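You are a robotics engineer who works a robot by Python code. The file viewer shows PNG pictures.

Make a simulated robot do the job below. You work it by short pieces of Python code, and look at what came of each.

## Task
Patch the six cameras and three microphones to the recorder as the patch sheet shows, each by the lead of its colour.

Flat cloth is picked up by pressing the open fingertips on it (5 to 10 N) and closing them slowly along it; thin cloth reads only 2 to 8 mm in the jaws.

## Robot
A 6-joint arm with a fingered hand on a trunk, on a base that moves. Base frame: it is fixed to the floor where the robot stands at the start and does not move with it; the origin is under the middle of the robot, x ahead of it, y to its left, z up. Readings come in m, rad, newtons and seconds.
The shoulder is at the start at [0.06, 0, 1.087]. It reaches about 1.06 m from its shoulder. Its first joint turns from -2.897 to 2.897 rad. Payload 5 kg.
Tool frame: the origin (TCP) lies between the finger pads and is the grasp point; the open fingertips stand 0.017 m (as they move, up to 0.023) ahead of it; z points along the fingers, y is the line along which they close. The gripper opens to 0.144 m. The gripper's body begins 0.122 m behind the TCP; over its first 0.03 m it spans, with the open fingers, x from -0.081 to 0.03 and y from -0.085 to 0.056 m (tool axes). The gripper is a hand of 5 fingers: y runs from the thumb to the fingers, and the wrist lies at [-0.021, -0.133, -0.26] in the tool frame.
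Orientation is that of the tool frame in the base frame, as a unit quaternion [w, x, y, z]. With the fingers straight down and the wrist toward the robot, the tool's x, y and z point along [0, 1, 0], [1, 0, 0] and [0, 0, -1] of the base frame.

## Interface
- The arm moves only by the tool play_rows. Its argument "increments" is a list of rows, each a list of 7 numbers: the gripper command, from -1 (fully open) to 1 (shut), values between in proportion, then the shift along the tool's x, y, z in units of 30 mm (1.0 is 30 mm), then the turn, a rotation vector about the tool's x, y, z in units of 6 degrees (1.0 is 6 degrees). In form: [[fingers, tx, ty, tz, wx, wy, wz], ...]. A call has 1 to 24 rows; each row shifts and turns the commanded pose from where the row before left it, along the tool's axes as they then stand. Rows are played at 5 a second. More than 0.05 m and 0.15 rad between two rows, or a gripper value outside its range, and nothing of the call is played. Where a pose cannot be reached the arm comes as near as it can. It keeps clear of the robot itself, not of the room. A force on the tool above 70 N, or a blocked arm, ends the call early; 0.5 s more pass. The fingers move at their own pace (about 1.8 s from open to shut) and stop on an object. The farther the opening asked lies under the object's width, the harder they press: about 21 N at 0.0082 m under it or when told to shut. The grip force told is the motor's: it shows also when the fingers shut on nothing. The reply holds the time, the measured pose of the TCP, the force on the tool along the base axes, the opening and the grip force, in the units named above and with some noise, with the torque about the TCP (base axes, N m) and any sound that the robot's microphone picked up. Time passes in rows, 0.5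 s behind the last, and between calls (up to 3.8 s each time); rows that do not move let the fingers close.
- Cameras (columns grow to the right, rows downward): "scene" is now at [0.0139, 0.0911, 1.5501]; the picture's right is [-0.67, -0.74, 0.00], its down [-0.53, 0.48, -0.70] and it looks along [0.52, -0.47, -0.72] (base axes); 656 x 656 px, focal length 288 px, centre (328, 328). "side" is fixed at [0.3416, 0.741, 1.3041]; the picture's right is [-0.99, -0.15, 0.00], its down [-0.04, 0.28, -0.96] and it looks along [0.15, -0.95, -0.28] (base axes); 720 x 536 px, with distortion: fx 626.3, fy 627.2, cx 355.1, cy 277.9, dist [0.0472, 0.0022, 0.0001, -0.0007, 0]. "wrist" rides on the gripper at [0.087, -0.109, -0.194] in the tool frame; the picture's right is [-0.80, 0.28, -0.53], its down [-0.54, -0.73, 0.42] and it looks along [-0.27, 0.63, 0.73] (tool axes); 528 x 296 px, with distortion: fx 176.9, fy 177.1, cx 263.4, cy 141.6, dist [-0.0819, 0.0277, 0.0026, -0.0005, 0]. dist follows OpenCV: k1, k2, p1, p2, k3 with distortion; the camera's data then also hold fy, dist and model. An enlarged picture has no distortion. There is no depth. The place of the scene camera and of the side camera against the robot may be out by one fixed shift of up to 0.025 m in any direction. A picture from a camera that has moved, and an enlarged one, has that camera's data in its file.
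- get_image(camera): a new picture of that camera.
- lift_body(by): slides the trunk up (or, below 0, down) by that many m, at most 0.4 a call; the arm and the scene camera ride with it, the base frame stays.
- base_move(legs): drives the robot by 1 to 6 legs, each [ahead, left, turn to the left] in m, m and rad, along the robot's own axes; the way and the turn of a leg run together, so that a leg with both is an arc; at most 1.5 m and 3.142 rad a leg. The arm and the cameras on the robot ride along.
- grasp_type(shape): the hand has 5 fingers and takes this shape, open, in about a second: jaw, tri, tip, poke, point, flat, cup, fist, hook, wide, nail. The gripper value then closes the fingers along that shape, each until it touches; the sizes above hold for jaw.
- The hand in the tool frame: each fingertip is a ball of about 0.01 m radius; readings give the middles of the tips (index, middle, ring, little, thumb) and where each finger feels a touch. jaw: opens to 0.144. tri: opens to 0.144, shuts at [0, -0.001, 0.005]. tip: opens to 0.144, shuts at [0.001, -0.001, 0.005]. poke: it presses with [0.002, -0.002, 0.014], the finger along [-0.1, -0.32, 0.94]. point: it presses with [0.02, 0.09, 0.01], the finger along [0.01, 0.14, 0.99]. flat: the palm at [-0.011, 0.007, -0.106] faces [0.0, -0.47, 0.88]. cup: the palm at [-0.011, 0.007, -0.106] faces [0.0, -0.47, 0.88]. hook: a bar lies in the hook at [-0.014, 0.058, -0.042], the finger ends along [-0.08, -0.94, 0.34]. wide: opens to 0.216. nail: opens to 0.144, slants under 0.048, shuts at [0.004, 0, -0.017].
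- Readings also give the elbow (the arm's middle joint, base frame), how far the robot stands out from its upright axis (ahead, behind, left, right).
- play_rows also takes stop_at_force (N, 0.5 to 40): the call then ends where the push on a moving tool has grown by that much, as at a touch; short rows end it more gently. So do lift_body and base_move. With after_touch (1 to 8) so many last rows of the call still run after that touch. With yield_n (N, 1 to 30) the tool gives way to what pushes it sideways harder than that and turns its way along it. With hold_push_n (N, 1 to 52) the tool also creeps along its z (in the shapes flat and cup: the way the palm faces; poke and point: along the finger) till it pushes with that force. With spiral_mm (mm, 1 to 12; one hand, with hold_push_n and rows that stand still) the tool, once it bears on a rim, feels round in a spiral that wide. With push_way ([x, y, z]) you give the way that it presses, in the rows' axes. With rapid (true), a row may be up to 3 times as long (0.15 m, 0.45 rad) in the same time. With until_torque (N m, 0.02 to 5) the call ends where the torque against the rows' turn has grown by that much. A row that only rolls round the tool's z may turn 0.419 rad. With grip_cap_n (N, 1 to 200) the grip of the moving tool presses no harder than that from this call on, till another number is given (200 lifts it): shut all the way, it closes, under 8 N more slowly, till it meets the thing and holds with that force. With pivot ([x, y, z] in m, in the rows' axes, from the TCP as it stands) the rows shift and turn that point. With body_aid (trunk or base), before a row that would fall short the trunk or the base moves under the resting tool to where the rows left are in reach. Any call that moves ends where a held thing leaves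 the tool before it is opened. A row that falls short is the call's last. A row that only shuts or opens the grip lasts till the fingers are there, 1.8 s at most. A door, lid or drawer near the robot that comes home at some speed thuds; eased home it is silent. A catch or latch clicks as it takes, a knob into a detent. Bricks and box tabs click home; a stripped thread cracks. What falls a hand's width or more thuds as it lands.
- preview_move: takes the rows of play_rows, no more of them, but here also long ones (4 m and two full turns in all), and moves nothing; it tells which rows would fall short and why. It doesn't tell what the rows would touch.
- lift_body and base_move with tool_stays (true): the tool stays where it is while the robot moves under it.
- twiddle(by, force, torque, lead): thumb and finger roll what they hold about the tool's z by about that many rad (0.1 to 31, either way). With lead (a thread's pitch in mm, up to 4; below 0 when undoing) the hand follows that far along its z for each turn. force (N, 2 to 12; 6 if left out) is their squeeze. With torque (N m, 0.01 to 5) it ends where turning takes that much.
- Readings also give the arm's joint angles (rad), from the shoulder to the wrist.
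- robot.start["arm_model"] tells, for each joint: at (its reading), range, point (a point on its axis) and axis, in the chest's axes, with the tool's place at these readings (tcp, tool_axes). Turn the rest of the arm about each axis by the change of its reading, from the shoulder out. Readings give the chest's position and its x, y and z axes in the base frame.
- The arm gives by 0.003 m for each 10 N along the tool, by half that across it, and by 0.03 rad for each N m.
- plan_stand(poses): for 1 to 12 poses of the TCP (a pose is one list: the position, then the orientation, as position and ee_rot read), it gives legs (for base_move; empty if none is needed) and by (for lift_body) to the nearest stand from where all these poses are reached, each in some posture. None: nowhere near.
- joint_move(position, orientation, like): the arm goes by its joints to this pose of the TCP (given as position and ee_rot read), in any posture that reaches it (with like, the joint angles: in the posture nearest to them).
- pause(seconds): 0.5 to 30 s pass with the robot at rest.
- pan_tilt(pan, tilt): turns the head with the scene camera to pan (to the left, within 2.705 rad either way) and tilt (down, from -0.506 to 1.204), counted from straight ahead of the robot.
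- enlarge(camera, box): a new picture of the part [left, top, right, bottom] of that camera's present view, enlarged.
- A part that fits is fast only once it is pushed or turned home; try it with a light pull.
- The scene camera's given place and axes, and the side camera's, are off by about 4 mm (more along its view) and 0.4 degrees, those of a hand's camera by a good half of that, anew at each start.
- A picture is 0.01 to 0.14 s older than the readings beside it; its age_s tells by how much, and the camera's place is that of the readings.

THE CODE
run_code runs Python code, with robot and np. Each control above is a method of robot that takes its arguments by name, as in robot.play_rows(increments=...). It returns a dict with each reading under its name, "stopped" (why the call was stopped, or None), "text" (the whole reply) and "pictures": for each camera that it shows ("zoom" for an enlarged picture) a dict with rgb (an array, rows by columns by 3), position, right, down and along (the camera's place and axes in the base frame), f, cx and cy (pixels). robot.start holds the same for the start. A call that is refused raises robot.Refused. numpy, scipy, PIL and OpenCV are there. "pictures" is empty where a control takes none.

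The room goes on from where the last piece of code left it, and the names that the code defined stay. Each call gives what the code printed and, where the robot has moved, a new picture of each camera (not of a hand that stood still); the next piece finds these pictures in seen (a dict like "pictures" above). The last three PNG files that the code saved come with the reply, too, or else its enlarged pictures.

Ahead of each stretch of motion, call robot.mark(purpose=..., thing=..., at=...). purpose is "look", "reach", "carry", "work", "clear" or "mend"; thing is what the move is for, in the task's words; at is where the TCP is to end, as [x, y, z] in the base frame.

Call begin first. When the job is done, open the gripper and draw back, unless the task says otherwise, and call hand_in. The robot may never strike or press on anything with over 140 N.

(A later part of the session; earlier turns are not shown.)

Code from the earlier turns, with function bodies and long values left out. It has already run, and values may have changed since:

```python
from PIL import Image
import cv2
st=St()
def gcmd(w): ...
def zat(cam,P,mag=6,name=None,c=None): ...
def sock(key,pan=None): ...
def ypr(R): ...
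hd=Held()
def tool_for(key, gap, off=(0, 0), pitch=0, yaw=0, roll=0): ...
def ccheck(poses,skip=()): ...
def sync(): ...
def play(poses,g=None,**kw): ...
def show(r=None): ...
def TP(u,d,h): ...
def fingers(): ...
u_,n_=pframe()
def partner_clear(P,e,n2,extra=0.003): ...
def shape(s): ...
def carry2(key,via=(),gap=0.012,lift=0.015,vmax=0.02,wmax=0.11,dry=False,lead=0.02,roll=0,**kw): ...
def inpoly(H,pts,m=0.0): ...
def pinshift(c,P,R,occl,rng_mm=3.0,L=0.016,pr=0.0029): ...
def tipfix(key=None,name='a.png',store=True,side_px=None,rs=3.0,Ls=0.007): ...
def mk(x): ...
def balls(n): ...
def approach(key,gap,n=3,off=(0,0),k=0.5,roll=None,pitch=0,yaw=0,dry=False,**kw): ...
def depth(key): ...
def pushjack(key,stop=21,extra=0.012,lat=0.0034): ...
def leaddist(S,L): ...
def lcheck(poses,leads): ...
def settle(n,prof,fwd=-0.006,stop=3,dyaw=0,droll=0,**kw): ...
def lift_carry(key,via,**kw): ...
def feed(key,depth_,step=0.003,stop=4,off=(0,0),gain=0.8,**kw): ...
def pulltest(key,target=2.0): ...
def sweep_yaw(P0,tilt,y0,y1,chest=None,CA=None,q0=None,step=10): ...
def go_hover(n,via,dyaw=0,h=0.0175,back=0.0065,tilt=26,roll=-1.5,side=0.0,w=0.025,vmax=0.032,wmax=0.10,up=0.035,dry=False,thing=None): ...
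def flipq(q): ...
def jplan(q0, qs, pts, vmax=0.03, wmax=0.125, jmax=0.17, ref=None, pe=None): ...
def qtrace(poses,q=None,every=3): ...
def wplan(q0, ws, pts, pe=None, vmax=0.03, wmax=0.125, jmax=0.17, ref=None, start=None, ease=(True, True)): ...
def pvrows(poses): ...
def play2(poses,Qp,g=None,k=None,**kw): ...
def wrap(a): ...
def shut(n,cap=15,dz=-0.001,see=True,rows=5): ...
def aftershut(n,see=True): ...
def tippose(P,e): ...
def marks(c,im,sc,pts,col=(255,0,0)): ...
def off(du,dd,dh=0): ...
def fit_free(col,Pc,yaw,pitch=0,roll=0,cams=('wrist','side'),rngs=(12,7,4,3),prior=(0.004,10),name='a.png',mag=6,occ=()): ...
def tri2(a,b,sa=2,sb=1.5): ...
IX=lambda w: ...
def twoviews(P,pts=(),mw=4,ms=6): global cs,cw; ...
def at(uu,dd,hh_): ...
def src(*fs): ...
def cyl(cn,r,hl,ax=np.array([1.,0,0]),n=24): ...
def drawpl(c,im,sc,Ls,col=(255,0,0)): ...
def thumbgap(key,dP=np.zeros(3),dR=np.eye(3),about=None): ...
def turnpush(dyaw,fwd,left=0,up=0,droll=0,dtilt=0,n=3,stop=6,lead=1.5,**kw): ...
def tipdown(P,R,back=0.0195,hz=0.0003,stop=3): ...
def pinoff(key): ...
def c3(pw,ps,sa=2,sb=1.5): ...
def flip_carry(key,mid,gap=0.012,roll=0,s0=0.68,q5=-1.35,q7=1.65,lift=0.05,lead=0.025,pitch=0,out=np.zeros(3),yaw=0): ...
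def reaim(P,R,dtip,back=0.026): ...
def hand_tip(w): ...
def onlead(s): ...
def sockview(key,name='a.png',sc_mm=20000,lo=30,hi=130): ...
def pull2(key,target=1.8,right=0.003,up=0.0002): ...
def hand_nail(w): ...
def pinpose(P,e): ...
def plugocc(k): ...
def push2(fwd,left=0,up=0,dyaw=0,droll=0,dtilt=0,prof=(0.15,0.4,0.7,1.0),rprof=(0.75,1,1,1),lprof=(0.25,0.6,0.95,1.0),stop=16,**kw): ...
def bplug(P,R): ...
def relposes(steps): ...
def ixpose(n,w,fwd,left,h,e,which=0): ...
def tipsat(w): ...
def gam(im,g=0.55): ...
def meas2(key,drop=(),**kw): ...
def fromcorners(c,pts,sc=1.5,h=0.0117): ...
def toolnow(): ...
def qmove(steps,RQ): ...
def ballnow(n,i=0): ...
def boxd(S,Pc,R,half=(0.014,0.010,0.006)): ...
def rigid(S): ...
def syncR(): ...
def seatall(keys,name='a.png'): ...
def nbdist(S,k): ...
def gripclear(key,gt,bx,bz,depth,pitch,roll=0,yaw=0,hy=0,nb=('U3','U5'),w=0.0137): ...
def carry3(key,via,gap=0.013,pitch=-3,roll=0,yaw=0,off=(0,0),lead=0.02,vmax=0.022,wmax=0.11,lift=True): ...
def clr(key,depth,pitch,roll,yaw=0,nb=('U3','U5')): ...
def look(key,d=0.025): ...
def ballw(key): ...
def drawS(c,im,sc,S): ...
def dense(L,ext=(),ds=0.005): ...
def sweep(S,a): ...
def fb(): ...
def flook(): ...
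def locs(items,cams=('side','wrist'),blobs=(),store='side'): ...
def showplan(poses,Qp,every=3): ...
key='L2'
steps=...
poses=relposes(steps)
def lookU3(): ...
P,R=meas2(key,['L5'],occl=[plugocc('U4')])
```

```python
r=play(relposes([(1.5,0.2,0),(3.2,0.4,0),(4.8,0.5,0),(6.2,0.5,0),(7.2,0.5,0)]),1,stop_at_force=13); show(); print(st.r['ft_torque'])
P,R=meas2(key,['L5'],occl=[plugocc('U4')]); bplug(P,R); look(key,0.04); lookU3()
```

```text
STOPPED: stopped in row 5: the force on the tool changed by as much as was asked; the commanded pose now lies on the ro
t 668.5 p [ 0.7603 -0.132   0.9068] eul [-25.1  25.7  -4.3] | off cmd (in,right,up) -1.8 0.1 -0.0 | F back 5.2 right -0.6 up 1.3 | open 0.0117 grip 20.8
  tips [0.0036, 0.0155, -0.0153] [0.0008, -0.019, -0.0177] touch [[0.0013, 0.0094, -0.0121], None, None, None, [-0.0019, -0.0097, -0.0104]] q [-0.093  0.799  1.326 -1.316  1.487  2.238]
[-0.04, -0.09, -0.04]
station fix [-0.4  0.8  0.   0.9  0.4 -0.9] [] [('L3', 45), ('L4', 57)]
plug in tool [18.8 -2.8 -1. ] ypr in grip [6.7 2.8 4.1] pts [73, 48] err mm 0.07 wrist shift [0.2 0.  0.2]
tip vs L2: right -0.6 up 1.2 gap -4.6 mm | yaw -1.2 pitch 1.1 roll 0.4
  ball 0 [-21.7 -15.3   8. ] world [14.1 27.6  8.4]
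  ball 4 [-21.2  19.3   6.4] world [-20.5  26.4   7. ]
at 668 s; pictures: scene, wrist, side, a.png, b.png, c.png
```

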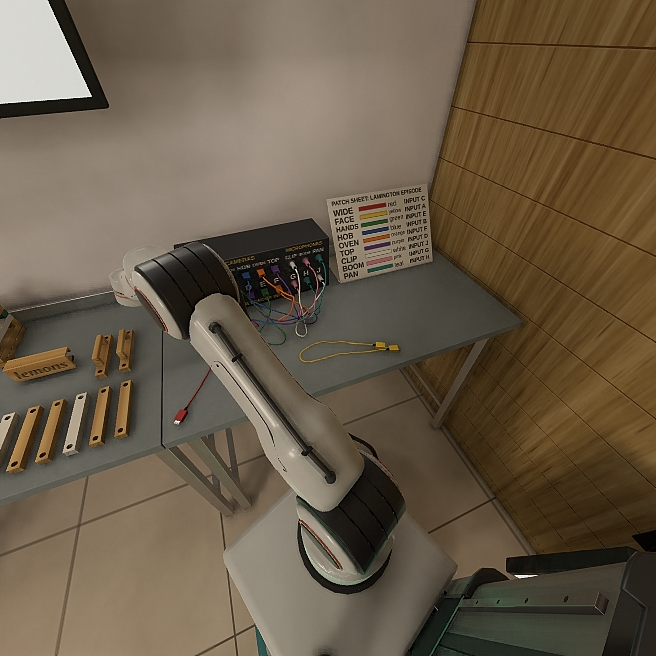

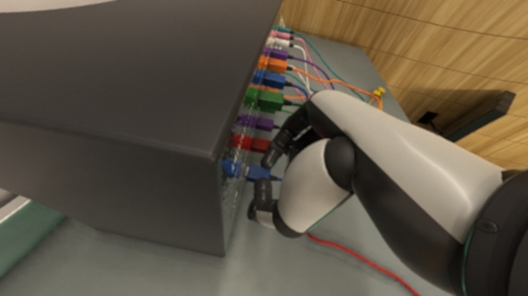

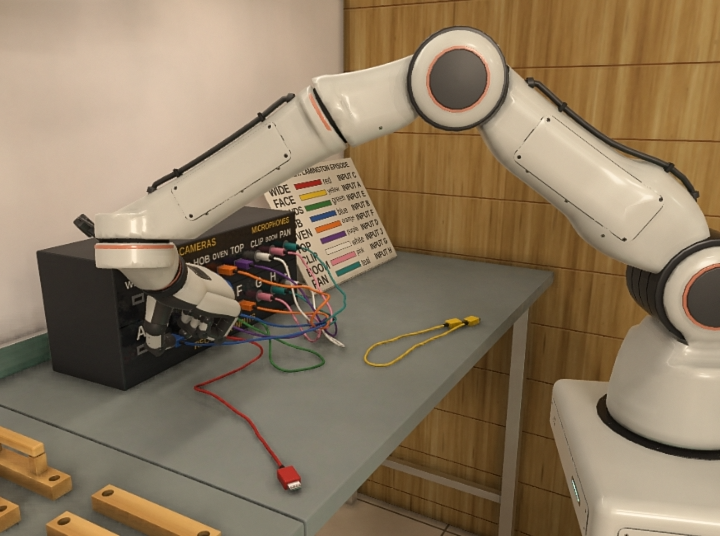

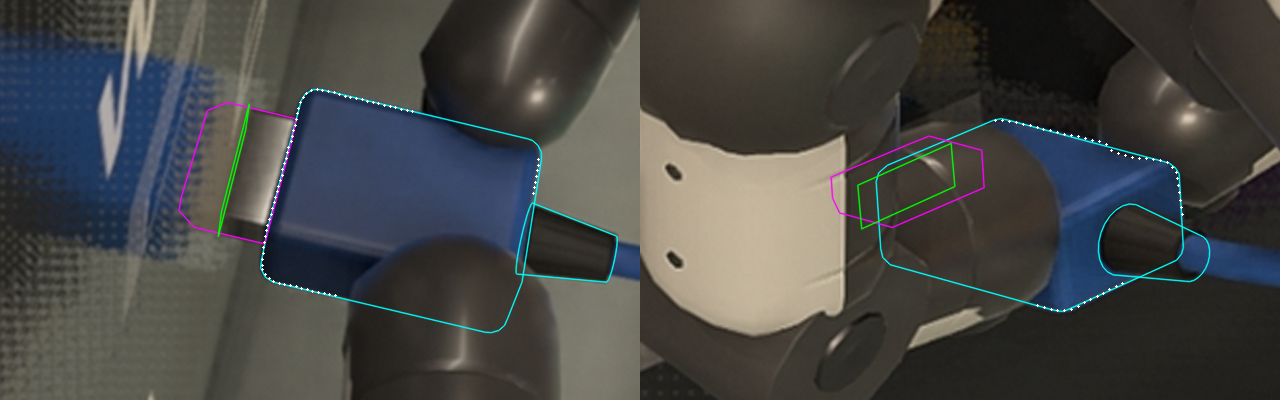

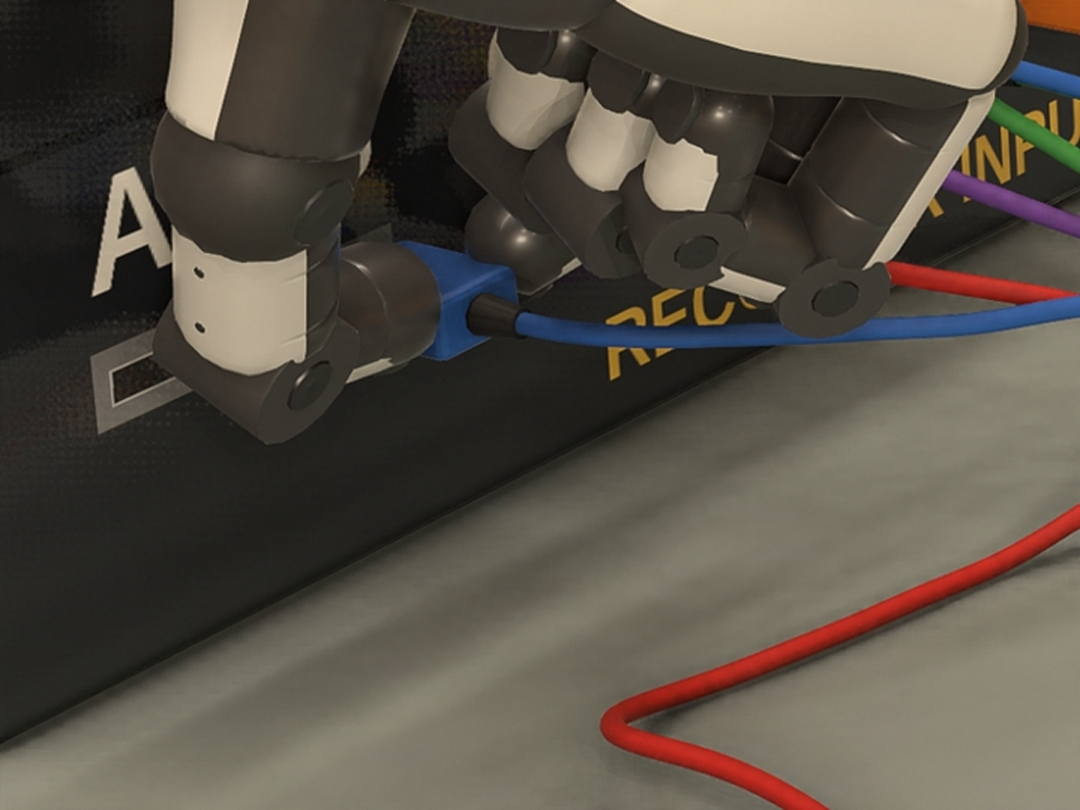

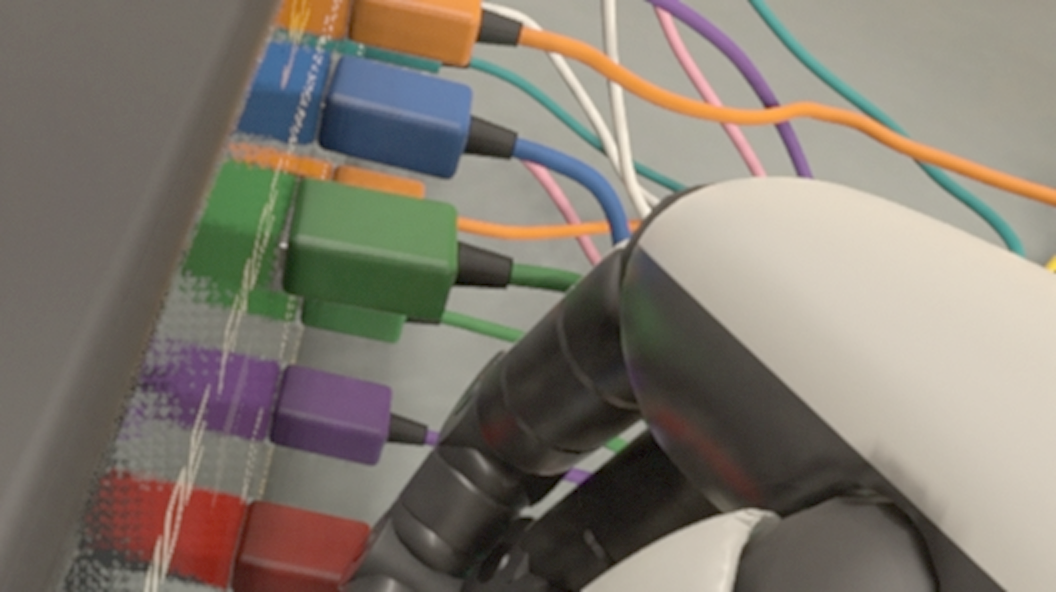

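```python
Qp_,Qr_=P.copy(),R.copy()
r=play(relposes([(-1.0,0,0.2),(-1.6,0,0.8),(-1.8,0,1.2),(-1.8,0,1.2),(-1.8,0,1.2)]),g=[1]+[gcmd(0.021)]*4); show()
P,R=meas2(key,['L5'],store=False,init=(Qp_,Qr_),occl=[plugocc('U4')]); bplug(P,R)
```

```text
t 670.5 p [ 0.7604 -0.1322  0.9069] eul [-24.4  25.2  -4.9] | off cmd (in,right,up) 0.2 0.3 -1.1 | F back -0.8 right -0.7 up -0.3 | open 0.0214 grip 0.0
  tips [0.0026, 0.0208, -0.0149] [0.0027, -0.0224, -0.0188] touch [[0.0004, 0.0118, -0.014], None, None, None, None] q [-0.093  0.801  1.321 -1.318  1.496  2.22 ]
station fix [-0.3  0.   0.6 -0.6  0.5 -0.5] [] [('L3', 41), ('L4', 58)]
plug in tool [18.2 -1.9 -0.7] ypr in grip [9.8 2.7 2.9] pts [86, 60] err mm 0.05 wrist shift [0.4 0.1 0.3]
tip vs L2: right -0.4 up 0.5 gap -4.3 mm | yaw 2.4 pitch 0.2 roll -1.2
  ball 0 [-23.6 -18.6   7.6] world [19.4 28.6  8.3]
  ball 4 [-17.7  24.4   8.7] world [-23.8  24.5   8.5]
at 670 s; pictures: scene, wrist, side, a.png
```

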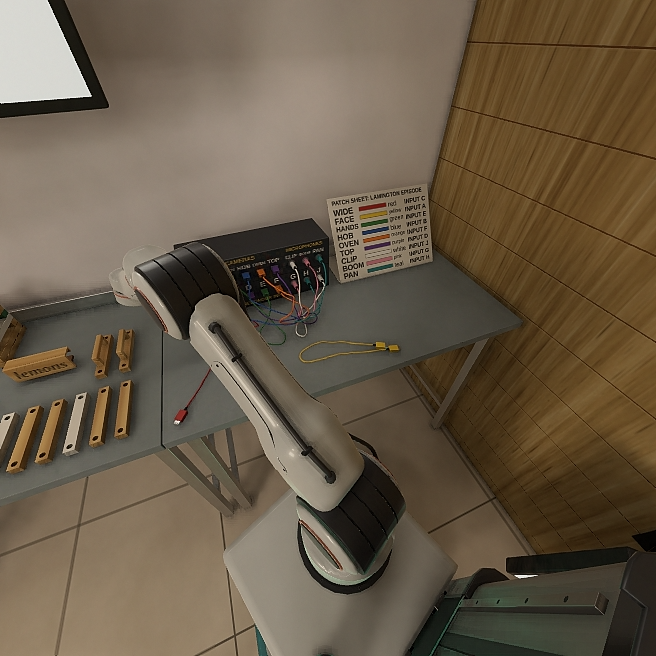

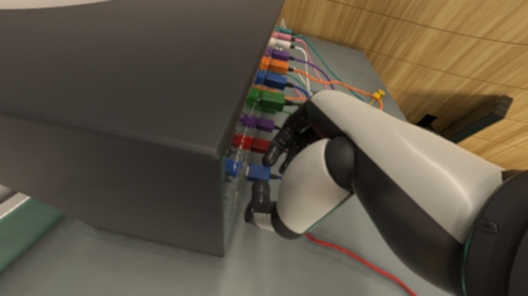

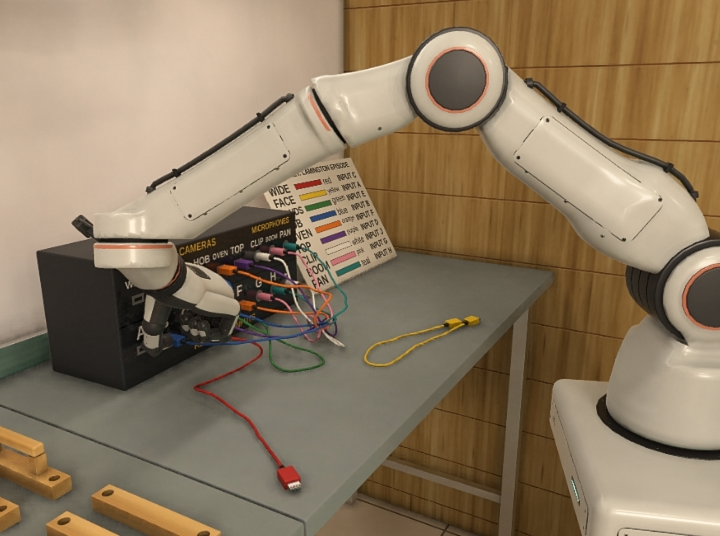

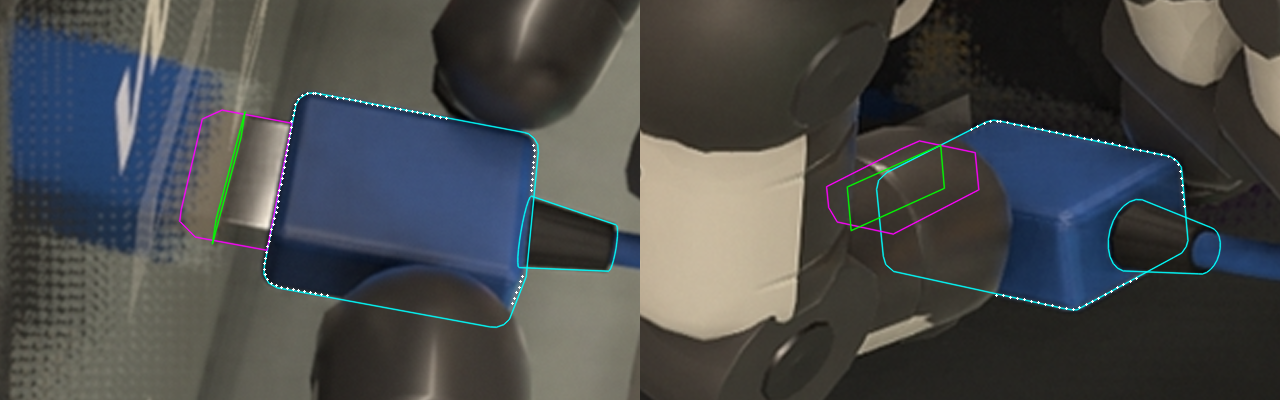

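```python
r=play(relposes([(0,1.0,0),(0,2.2,0),(0,2.4,0),(0,2.4,0)])); show()
P,R=meas2(key,['L5'],store=False,init=(P,R),occl=[plugocc('U4')]); bplug(P,R)
z=zat('side',TP(0.2,0.11,0.06),3.5); Image.fromarray(cv2.resize(z['rgb'],None,fx=1.5,fy=1.5,interpolation=cv2.INTER_CUBIC)).save('b.png')
```

```text
t 671.5 p [ 0.7602 -0.1338  0.9057] eul [-24.5  25.2  -5. ] | off cmd (in,right,up) 0.5 -0.5 -2.3 | F back -0.1 right -2.2 up -0.5 | open 0.0214 grip 0.0
  tips [0.0037, 0.0196, -0.016] [0.0027, -0.0224, -0.0188] touch None q [-0.089  0.799  1.323 -1.321  1.492  2.224]
station fix [ 0.3  0.4  0.3 -0.1 -0.2  0.1] [] [('L3', 40), ('L4', 60)]
plug in tool [18.4 -2.9 -1.8] ypr in grip [12.   2.8  2.6] pts [60, 58] err mm 0.04 wrist shift [0.3 0.  0.2]
tip vs L2: right -0.2 up 0.3 gap -4.4 mm | yaw 4.5 pitch 0.1 roll -1.5
  ball 0 [-23.5 -17.6   7.9] world [19.7 27.6  8.5]
  ball 4 [-16.8  24.    7.7] world [-22.2  24.2   7.3]
at 672 s; pictures: scene, wrist, side, a.png, b.png
```

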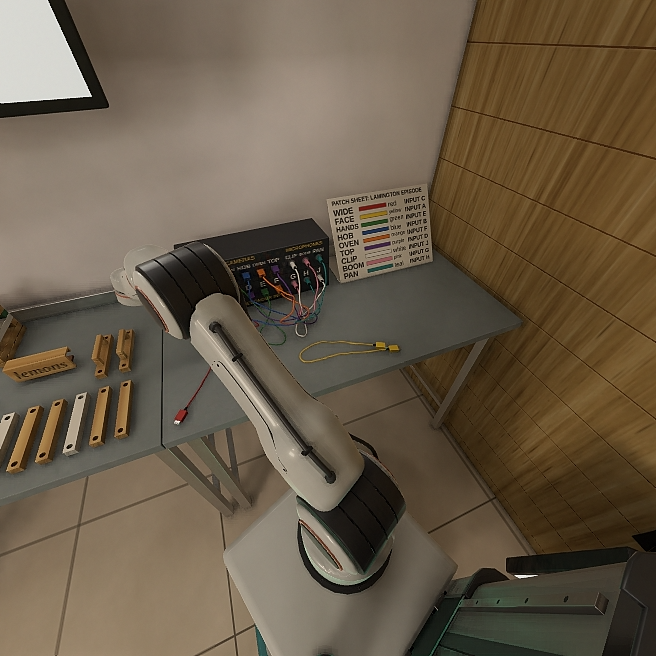

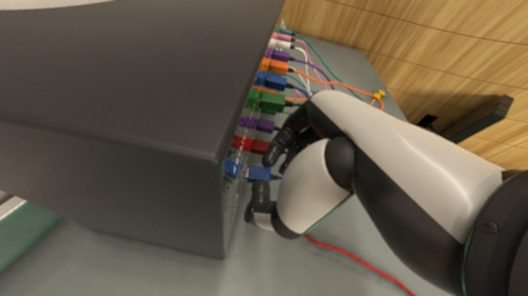

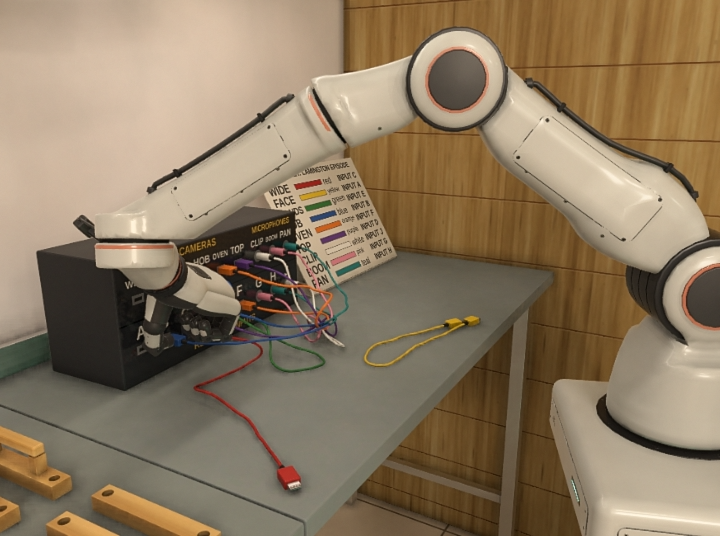

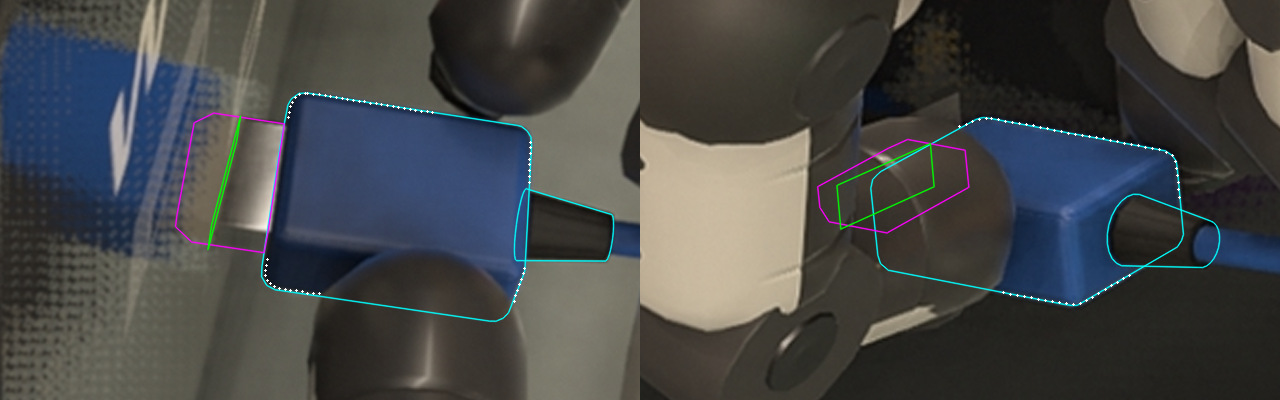

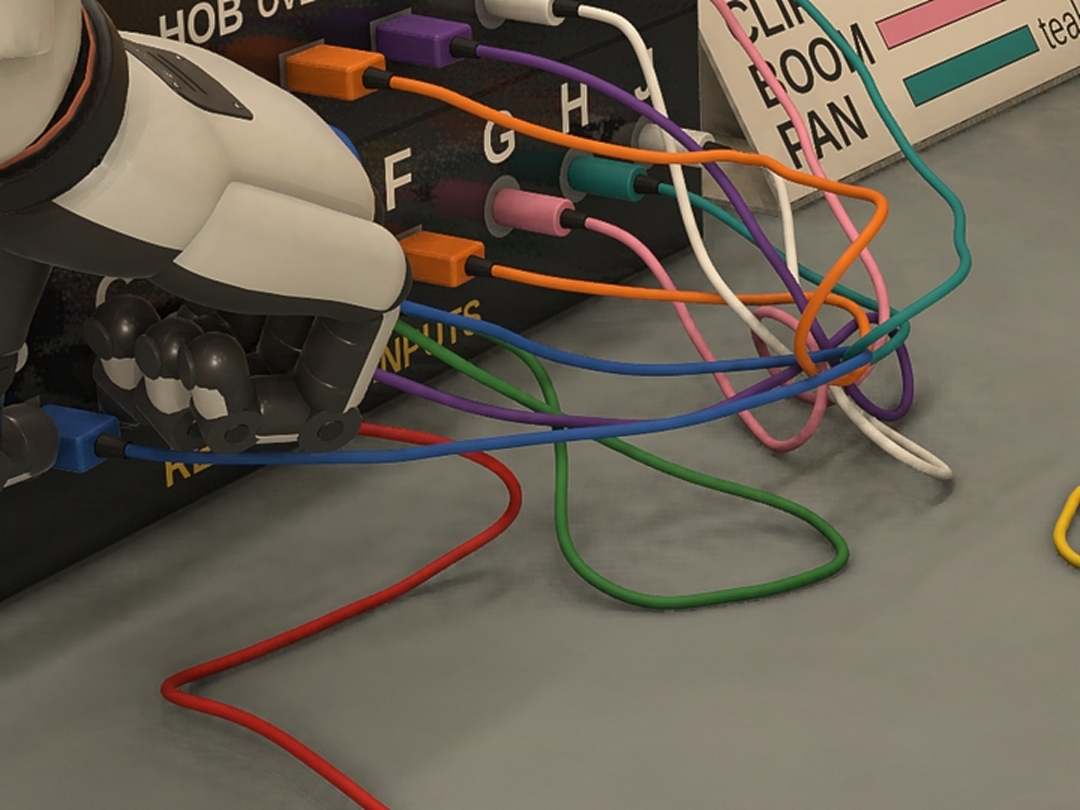

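```python
robot.mark(purpose='work',thing='blue plug pressed home in input B',at=list(tool_for(key,-0.010)[0]))
steps=[(-0.8,-1.6,0,0.3,0.8,0.2),(-2.4,-2.2,-0.6,1,2.4,0.5),(-3.6,-2.3,-1.4,1.5,3.8,0.8),(-3.8,-2.3,-1.6,1.5,4,0.8),(-3.8,-2.3,-1.6,1.5,4,0.8),(-3.8,-2.3,-1.6,1.5,4,0.8),(-3.8,-2.3,-1.6,1.5,4,0.8)]
r=play(relposes(steps),g=[gcmd(0.021)]*3+[1]*4,grip_cap_n=200); show()
P,R=meas2(key,['L5'],init=(P,R),occl=[plugocc('U4')]); bplug(P,R); look(key,0.04); lookU3()
```

```text
t 673.4 p [ 0.7574 -0.1314  0.9064] eul [-22.9  29.2  -3.7] | off cmd (in,right,up) -0.4 0.7 -0.4 | F back 1.1 right 0.2 up -0.2 | open 0.0145 grip 20.5
  tips [0.004, 0.0168, -0.0154] [0.0042, -0.0187, -0.018] touch [[-0.0002, 0.0103, -0.0098], None, None, None, [-0.0008, -0.0103, -0.0101]] q [-0.098  0.745  1.44  -1.344  1.379  2.367]
station fix [ 0.6  0.4  0.2  0.6 -0.7 -5.7] ['L1'] [('L3', 44), ('L4', 57)]
plug in tool [21.4 -1.8  2.2] ypr in grip [ 6.9 -0.1  2.1] pts [77, 43] err mm 0.05 wrist shift [ 0.2 -0.   0.2]
tip vs L2: right 0.2 up 0.4 gap -4.7 mm | yaw 1.3 pitch 1.8 roll -1.4
  ball 0 [-25.6 -15.3   8.3] world [16.1 30.8  8. ]
  ball 4 [-22.4  20.1   9.4] world [-19.4  28.3   8.3]
at 673 s; pictures: scene, wrist, side, a.png, b.png, c.png
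```

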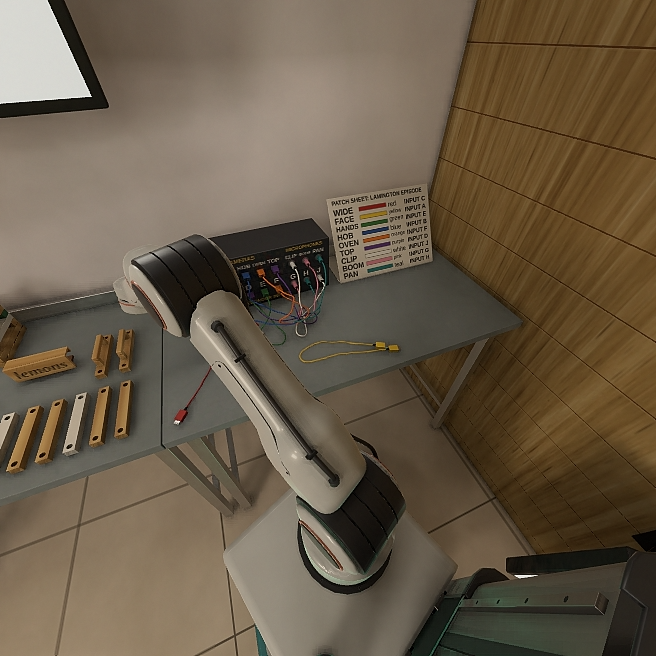

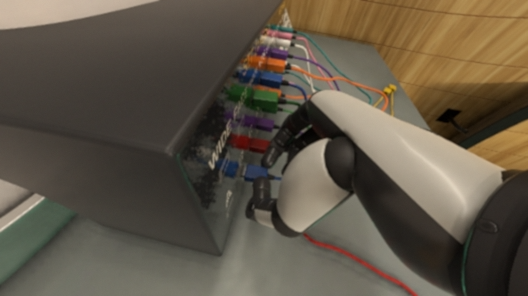

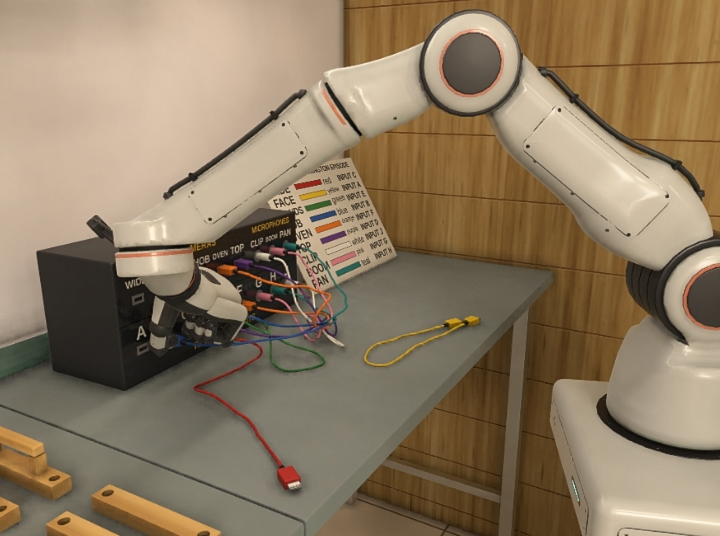

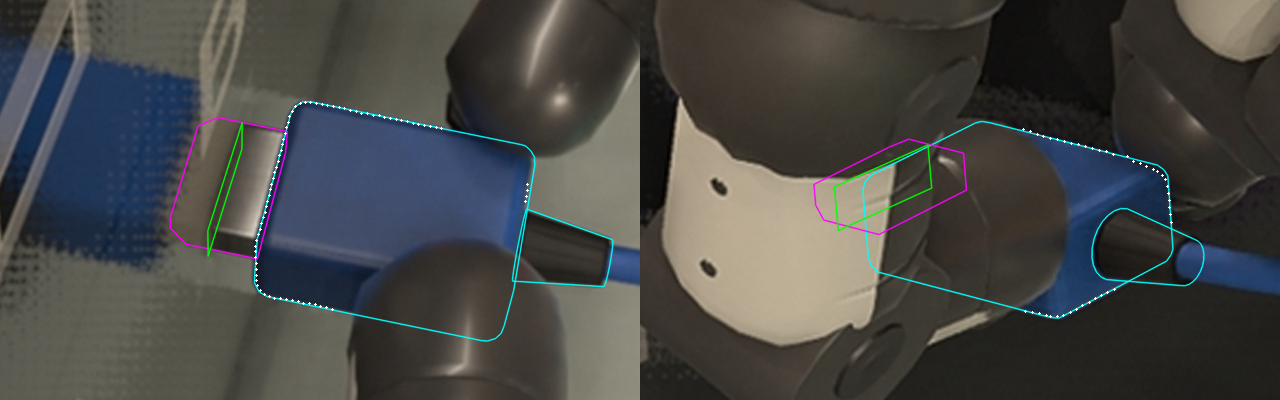

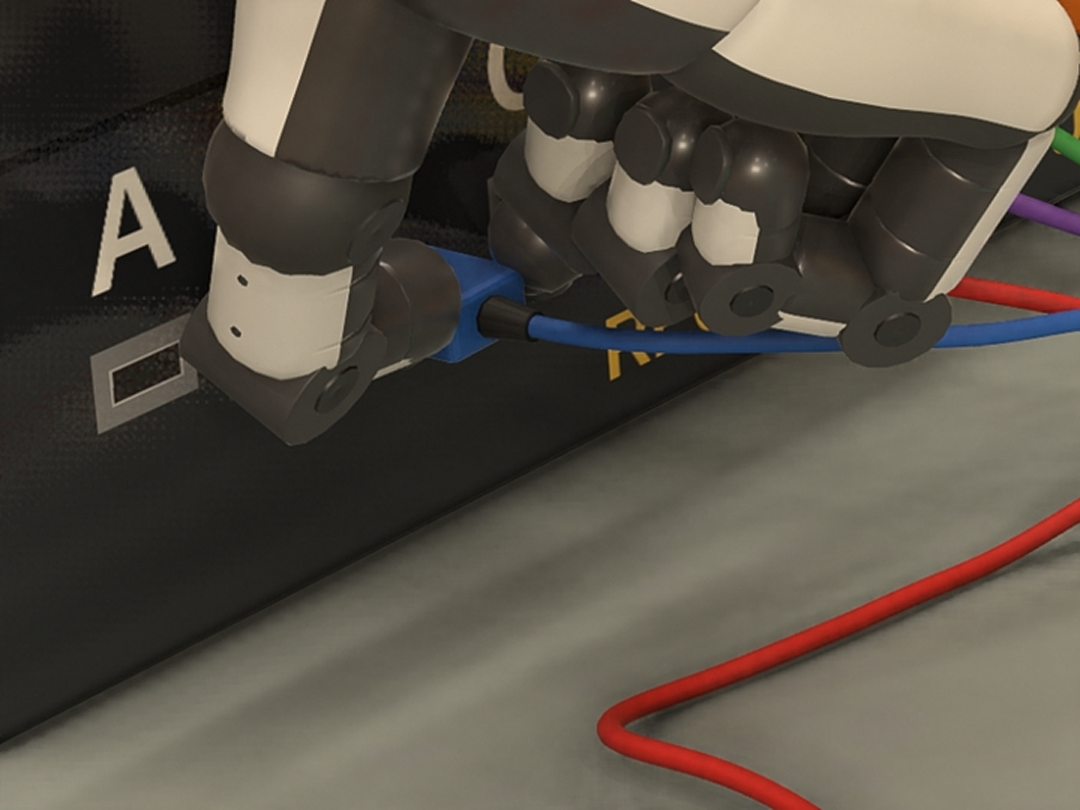

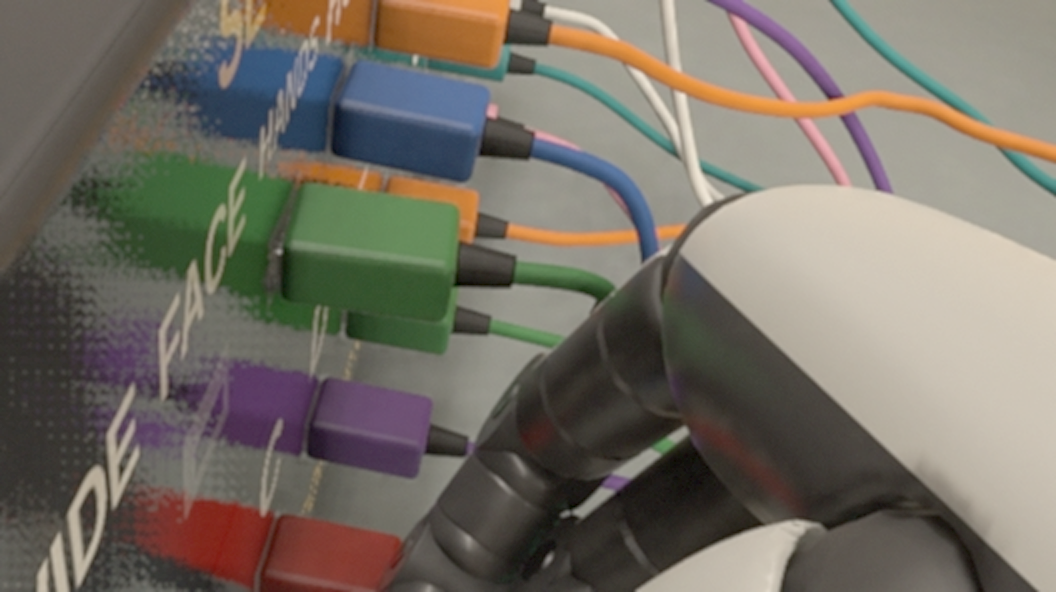

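```python
r=play(relposes([(2,-0.3,0.2),(4,-0.5,0.3),(5.6,-0.5,0.3),(7.2,-0.5,0.3),(8.6,-0.5,0.3),(9.8,-0.5,0.3)]),1,stop_at_force=20); show(); print(st.r['ft_torque'])
P,R=meas2(key,['L5'],occl=[plugocc('U4')]); bplug(P,R); look(key,0.04); lookU3()
```

```text
t 674.8 p [ 0.7615 -0.1316  0.9079] eul [-23.1  29.2  -3.8] | off cmd (in,right,up) -6.2 0.0 0.8 | F back 11.9 right 1.0 up 2.0 | open 0.0137 grip 20.7
  tips [0.0047, 0.0176, -0.0151] [-0.0001, -0.0187, -0.0178] touch [[0.0008, 0.0097, -0.0091], None, None, None, [-0.004, -0.0088, -0.0089]] q [-0.096  0.763  1.405 -1.344  1.395  2.349]
[-0.11, -0.09, -0.12]
station fix [ 0.4  0.3 -0.2  1.1 -0.8  0.3] [] [('L3', 32), ('L4', 58)]
plug in tool [17.6 -1.4  1.5] ypr in grip [6.  2.1 3.8] pts [80, 47] err mm 0.06 wrist shift [0.5 0.1 0.2]
tip vs L2: right -0.6 up 1.1 gap -4.9 mm | yaw 0.3 pitch 3.9 roll 0.3
  ball 0 [-20.6 -16.2  10.7] world [15.8 26.2  9.7]
  ball 4 [-22.2  20.4   8.6] world [-20.8  27.9   7.6]
at 675 s; pictures: scene, wrist, side, a.png, b.png, c.png
```

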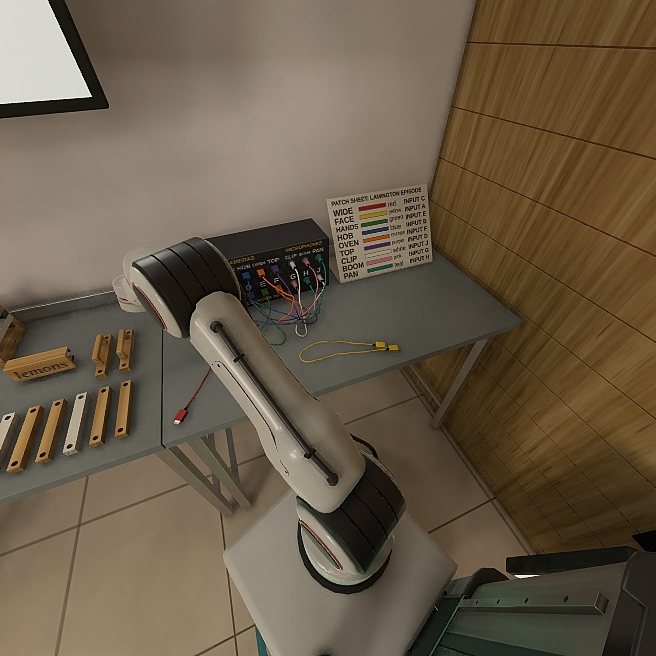

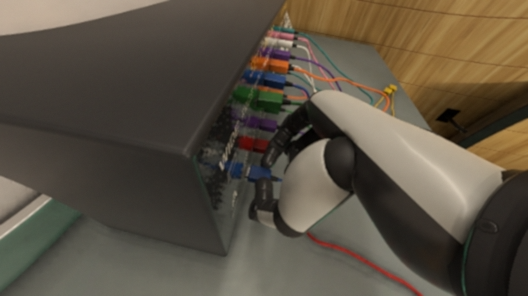

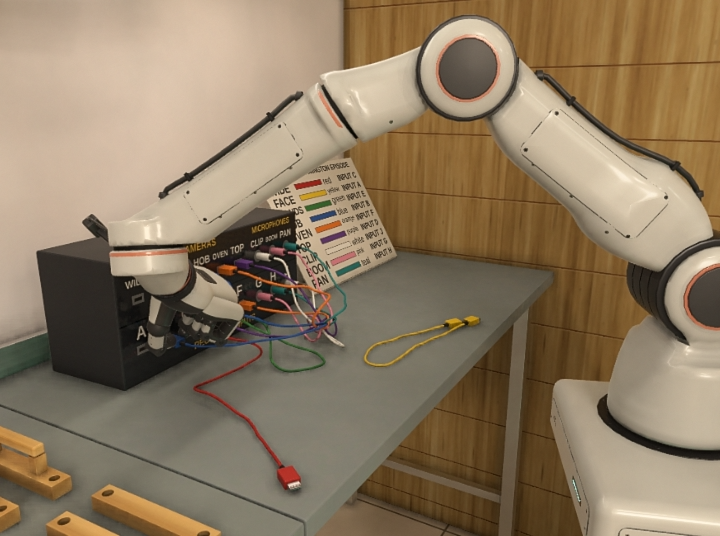

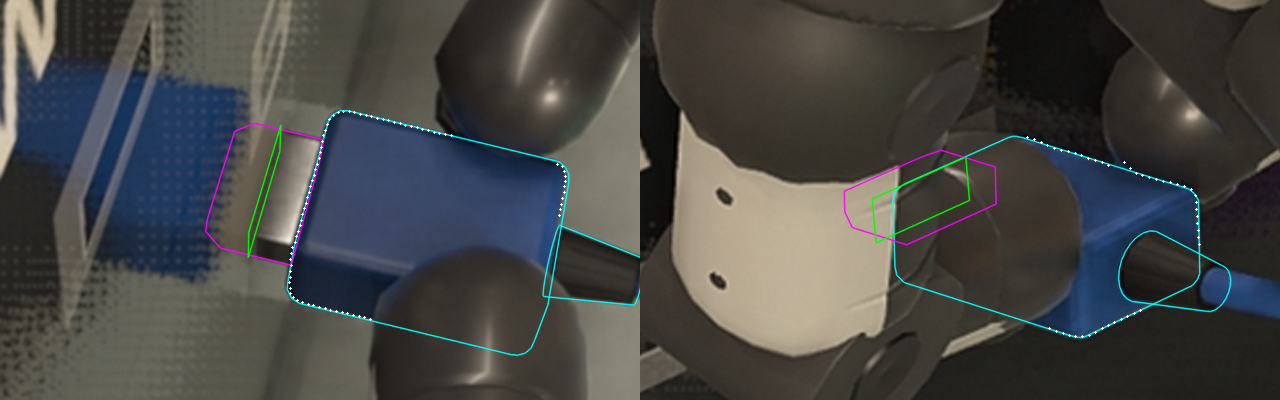

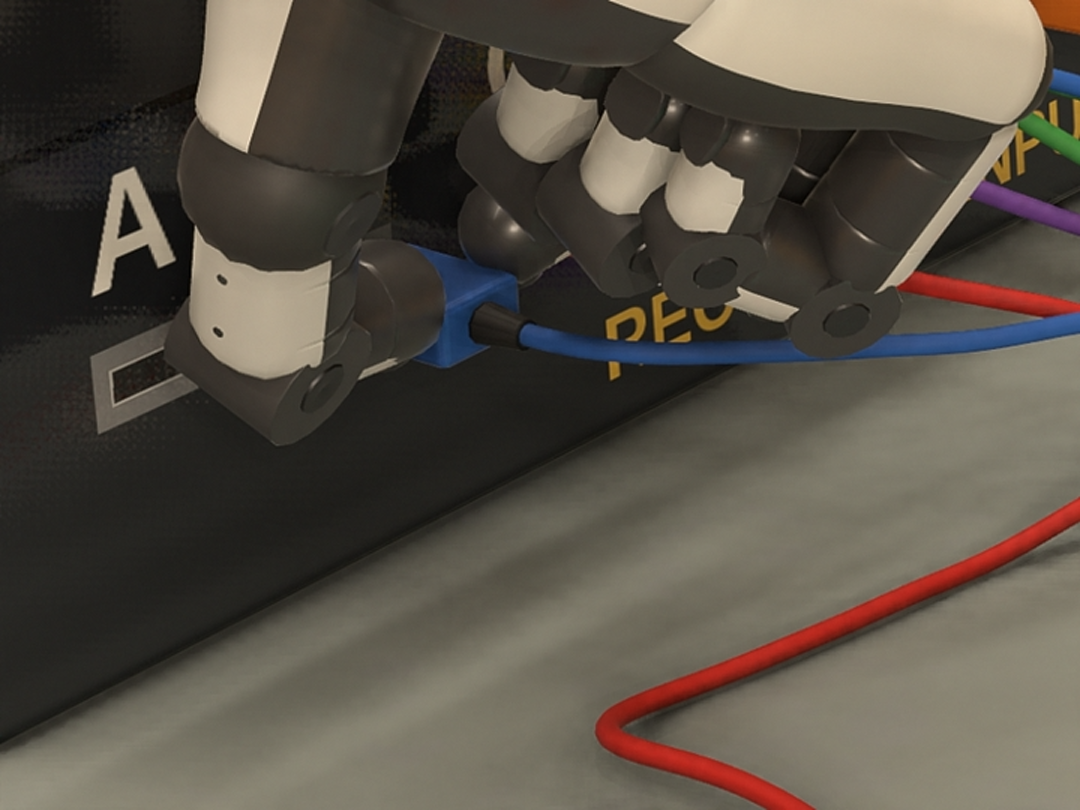

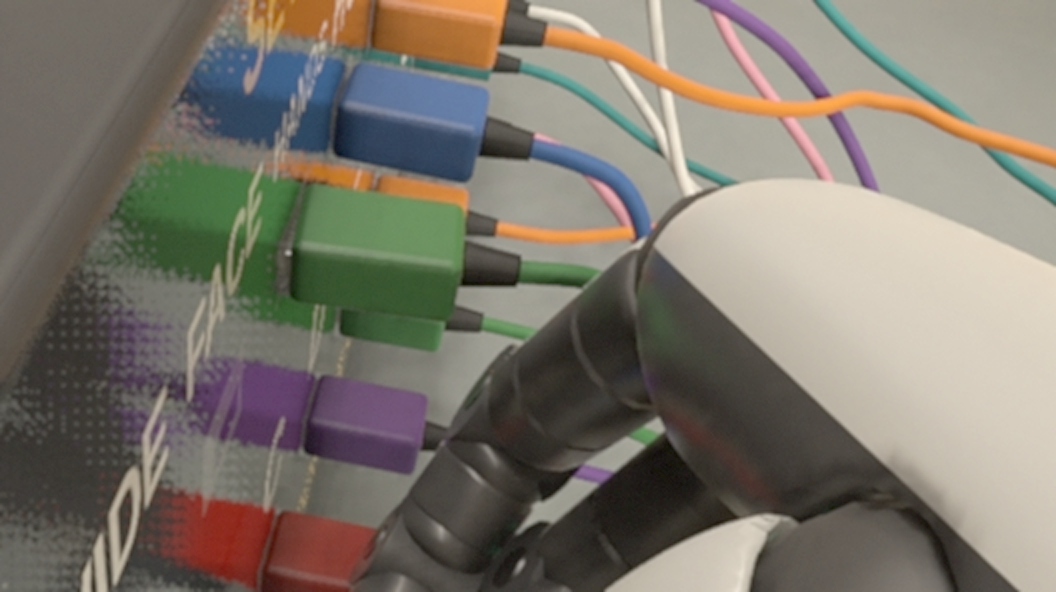

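```python
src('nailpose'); show(); print(ballw(key).round(1)); print(hd.last[0], hd.p, ypr(hd.last[1]))
P,R=meas2(key,['L5'],occl=[plugocc('U4')],store=False,init=hd.last[:2]); bplug(P,R); look(key,0.04)
```

```text
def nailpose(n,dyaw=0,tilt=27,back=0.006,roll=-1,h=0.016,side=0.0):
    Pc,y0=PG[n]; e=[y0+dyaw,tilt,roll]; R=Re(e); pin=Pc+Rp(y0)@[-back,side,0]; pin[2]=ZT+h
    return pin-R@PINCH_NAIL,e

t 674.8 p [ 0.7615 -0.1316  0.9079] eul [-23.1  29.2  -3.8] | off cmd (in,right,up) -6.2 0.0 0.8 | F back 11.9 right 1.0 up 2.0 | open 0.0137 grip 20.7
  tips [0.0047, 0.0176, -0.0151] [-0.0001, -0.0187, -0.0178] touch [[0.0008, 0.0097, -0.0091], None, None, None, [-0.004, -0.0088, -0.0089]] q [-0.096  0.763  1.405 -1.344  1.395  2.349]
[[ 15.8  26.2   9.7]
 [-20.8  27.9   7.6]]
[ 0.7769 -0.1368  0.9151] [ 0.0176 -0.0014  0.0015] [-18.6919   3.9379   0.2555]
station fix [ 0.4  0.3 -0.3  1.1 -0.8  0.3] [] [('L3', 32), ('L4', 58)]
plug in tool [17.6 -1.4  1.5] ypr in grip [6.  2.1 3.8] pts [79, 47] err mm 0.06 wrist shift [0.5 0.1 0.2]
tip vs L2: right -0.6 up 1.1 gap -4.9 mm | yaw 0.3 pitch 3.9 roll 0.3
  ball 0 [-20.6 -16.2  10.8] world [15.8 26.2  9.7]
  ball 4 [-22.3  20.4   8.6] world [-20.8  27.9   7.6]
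at 675 s; pictures: a.png, b.png, c.png
```

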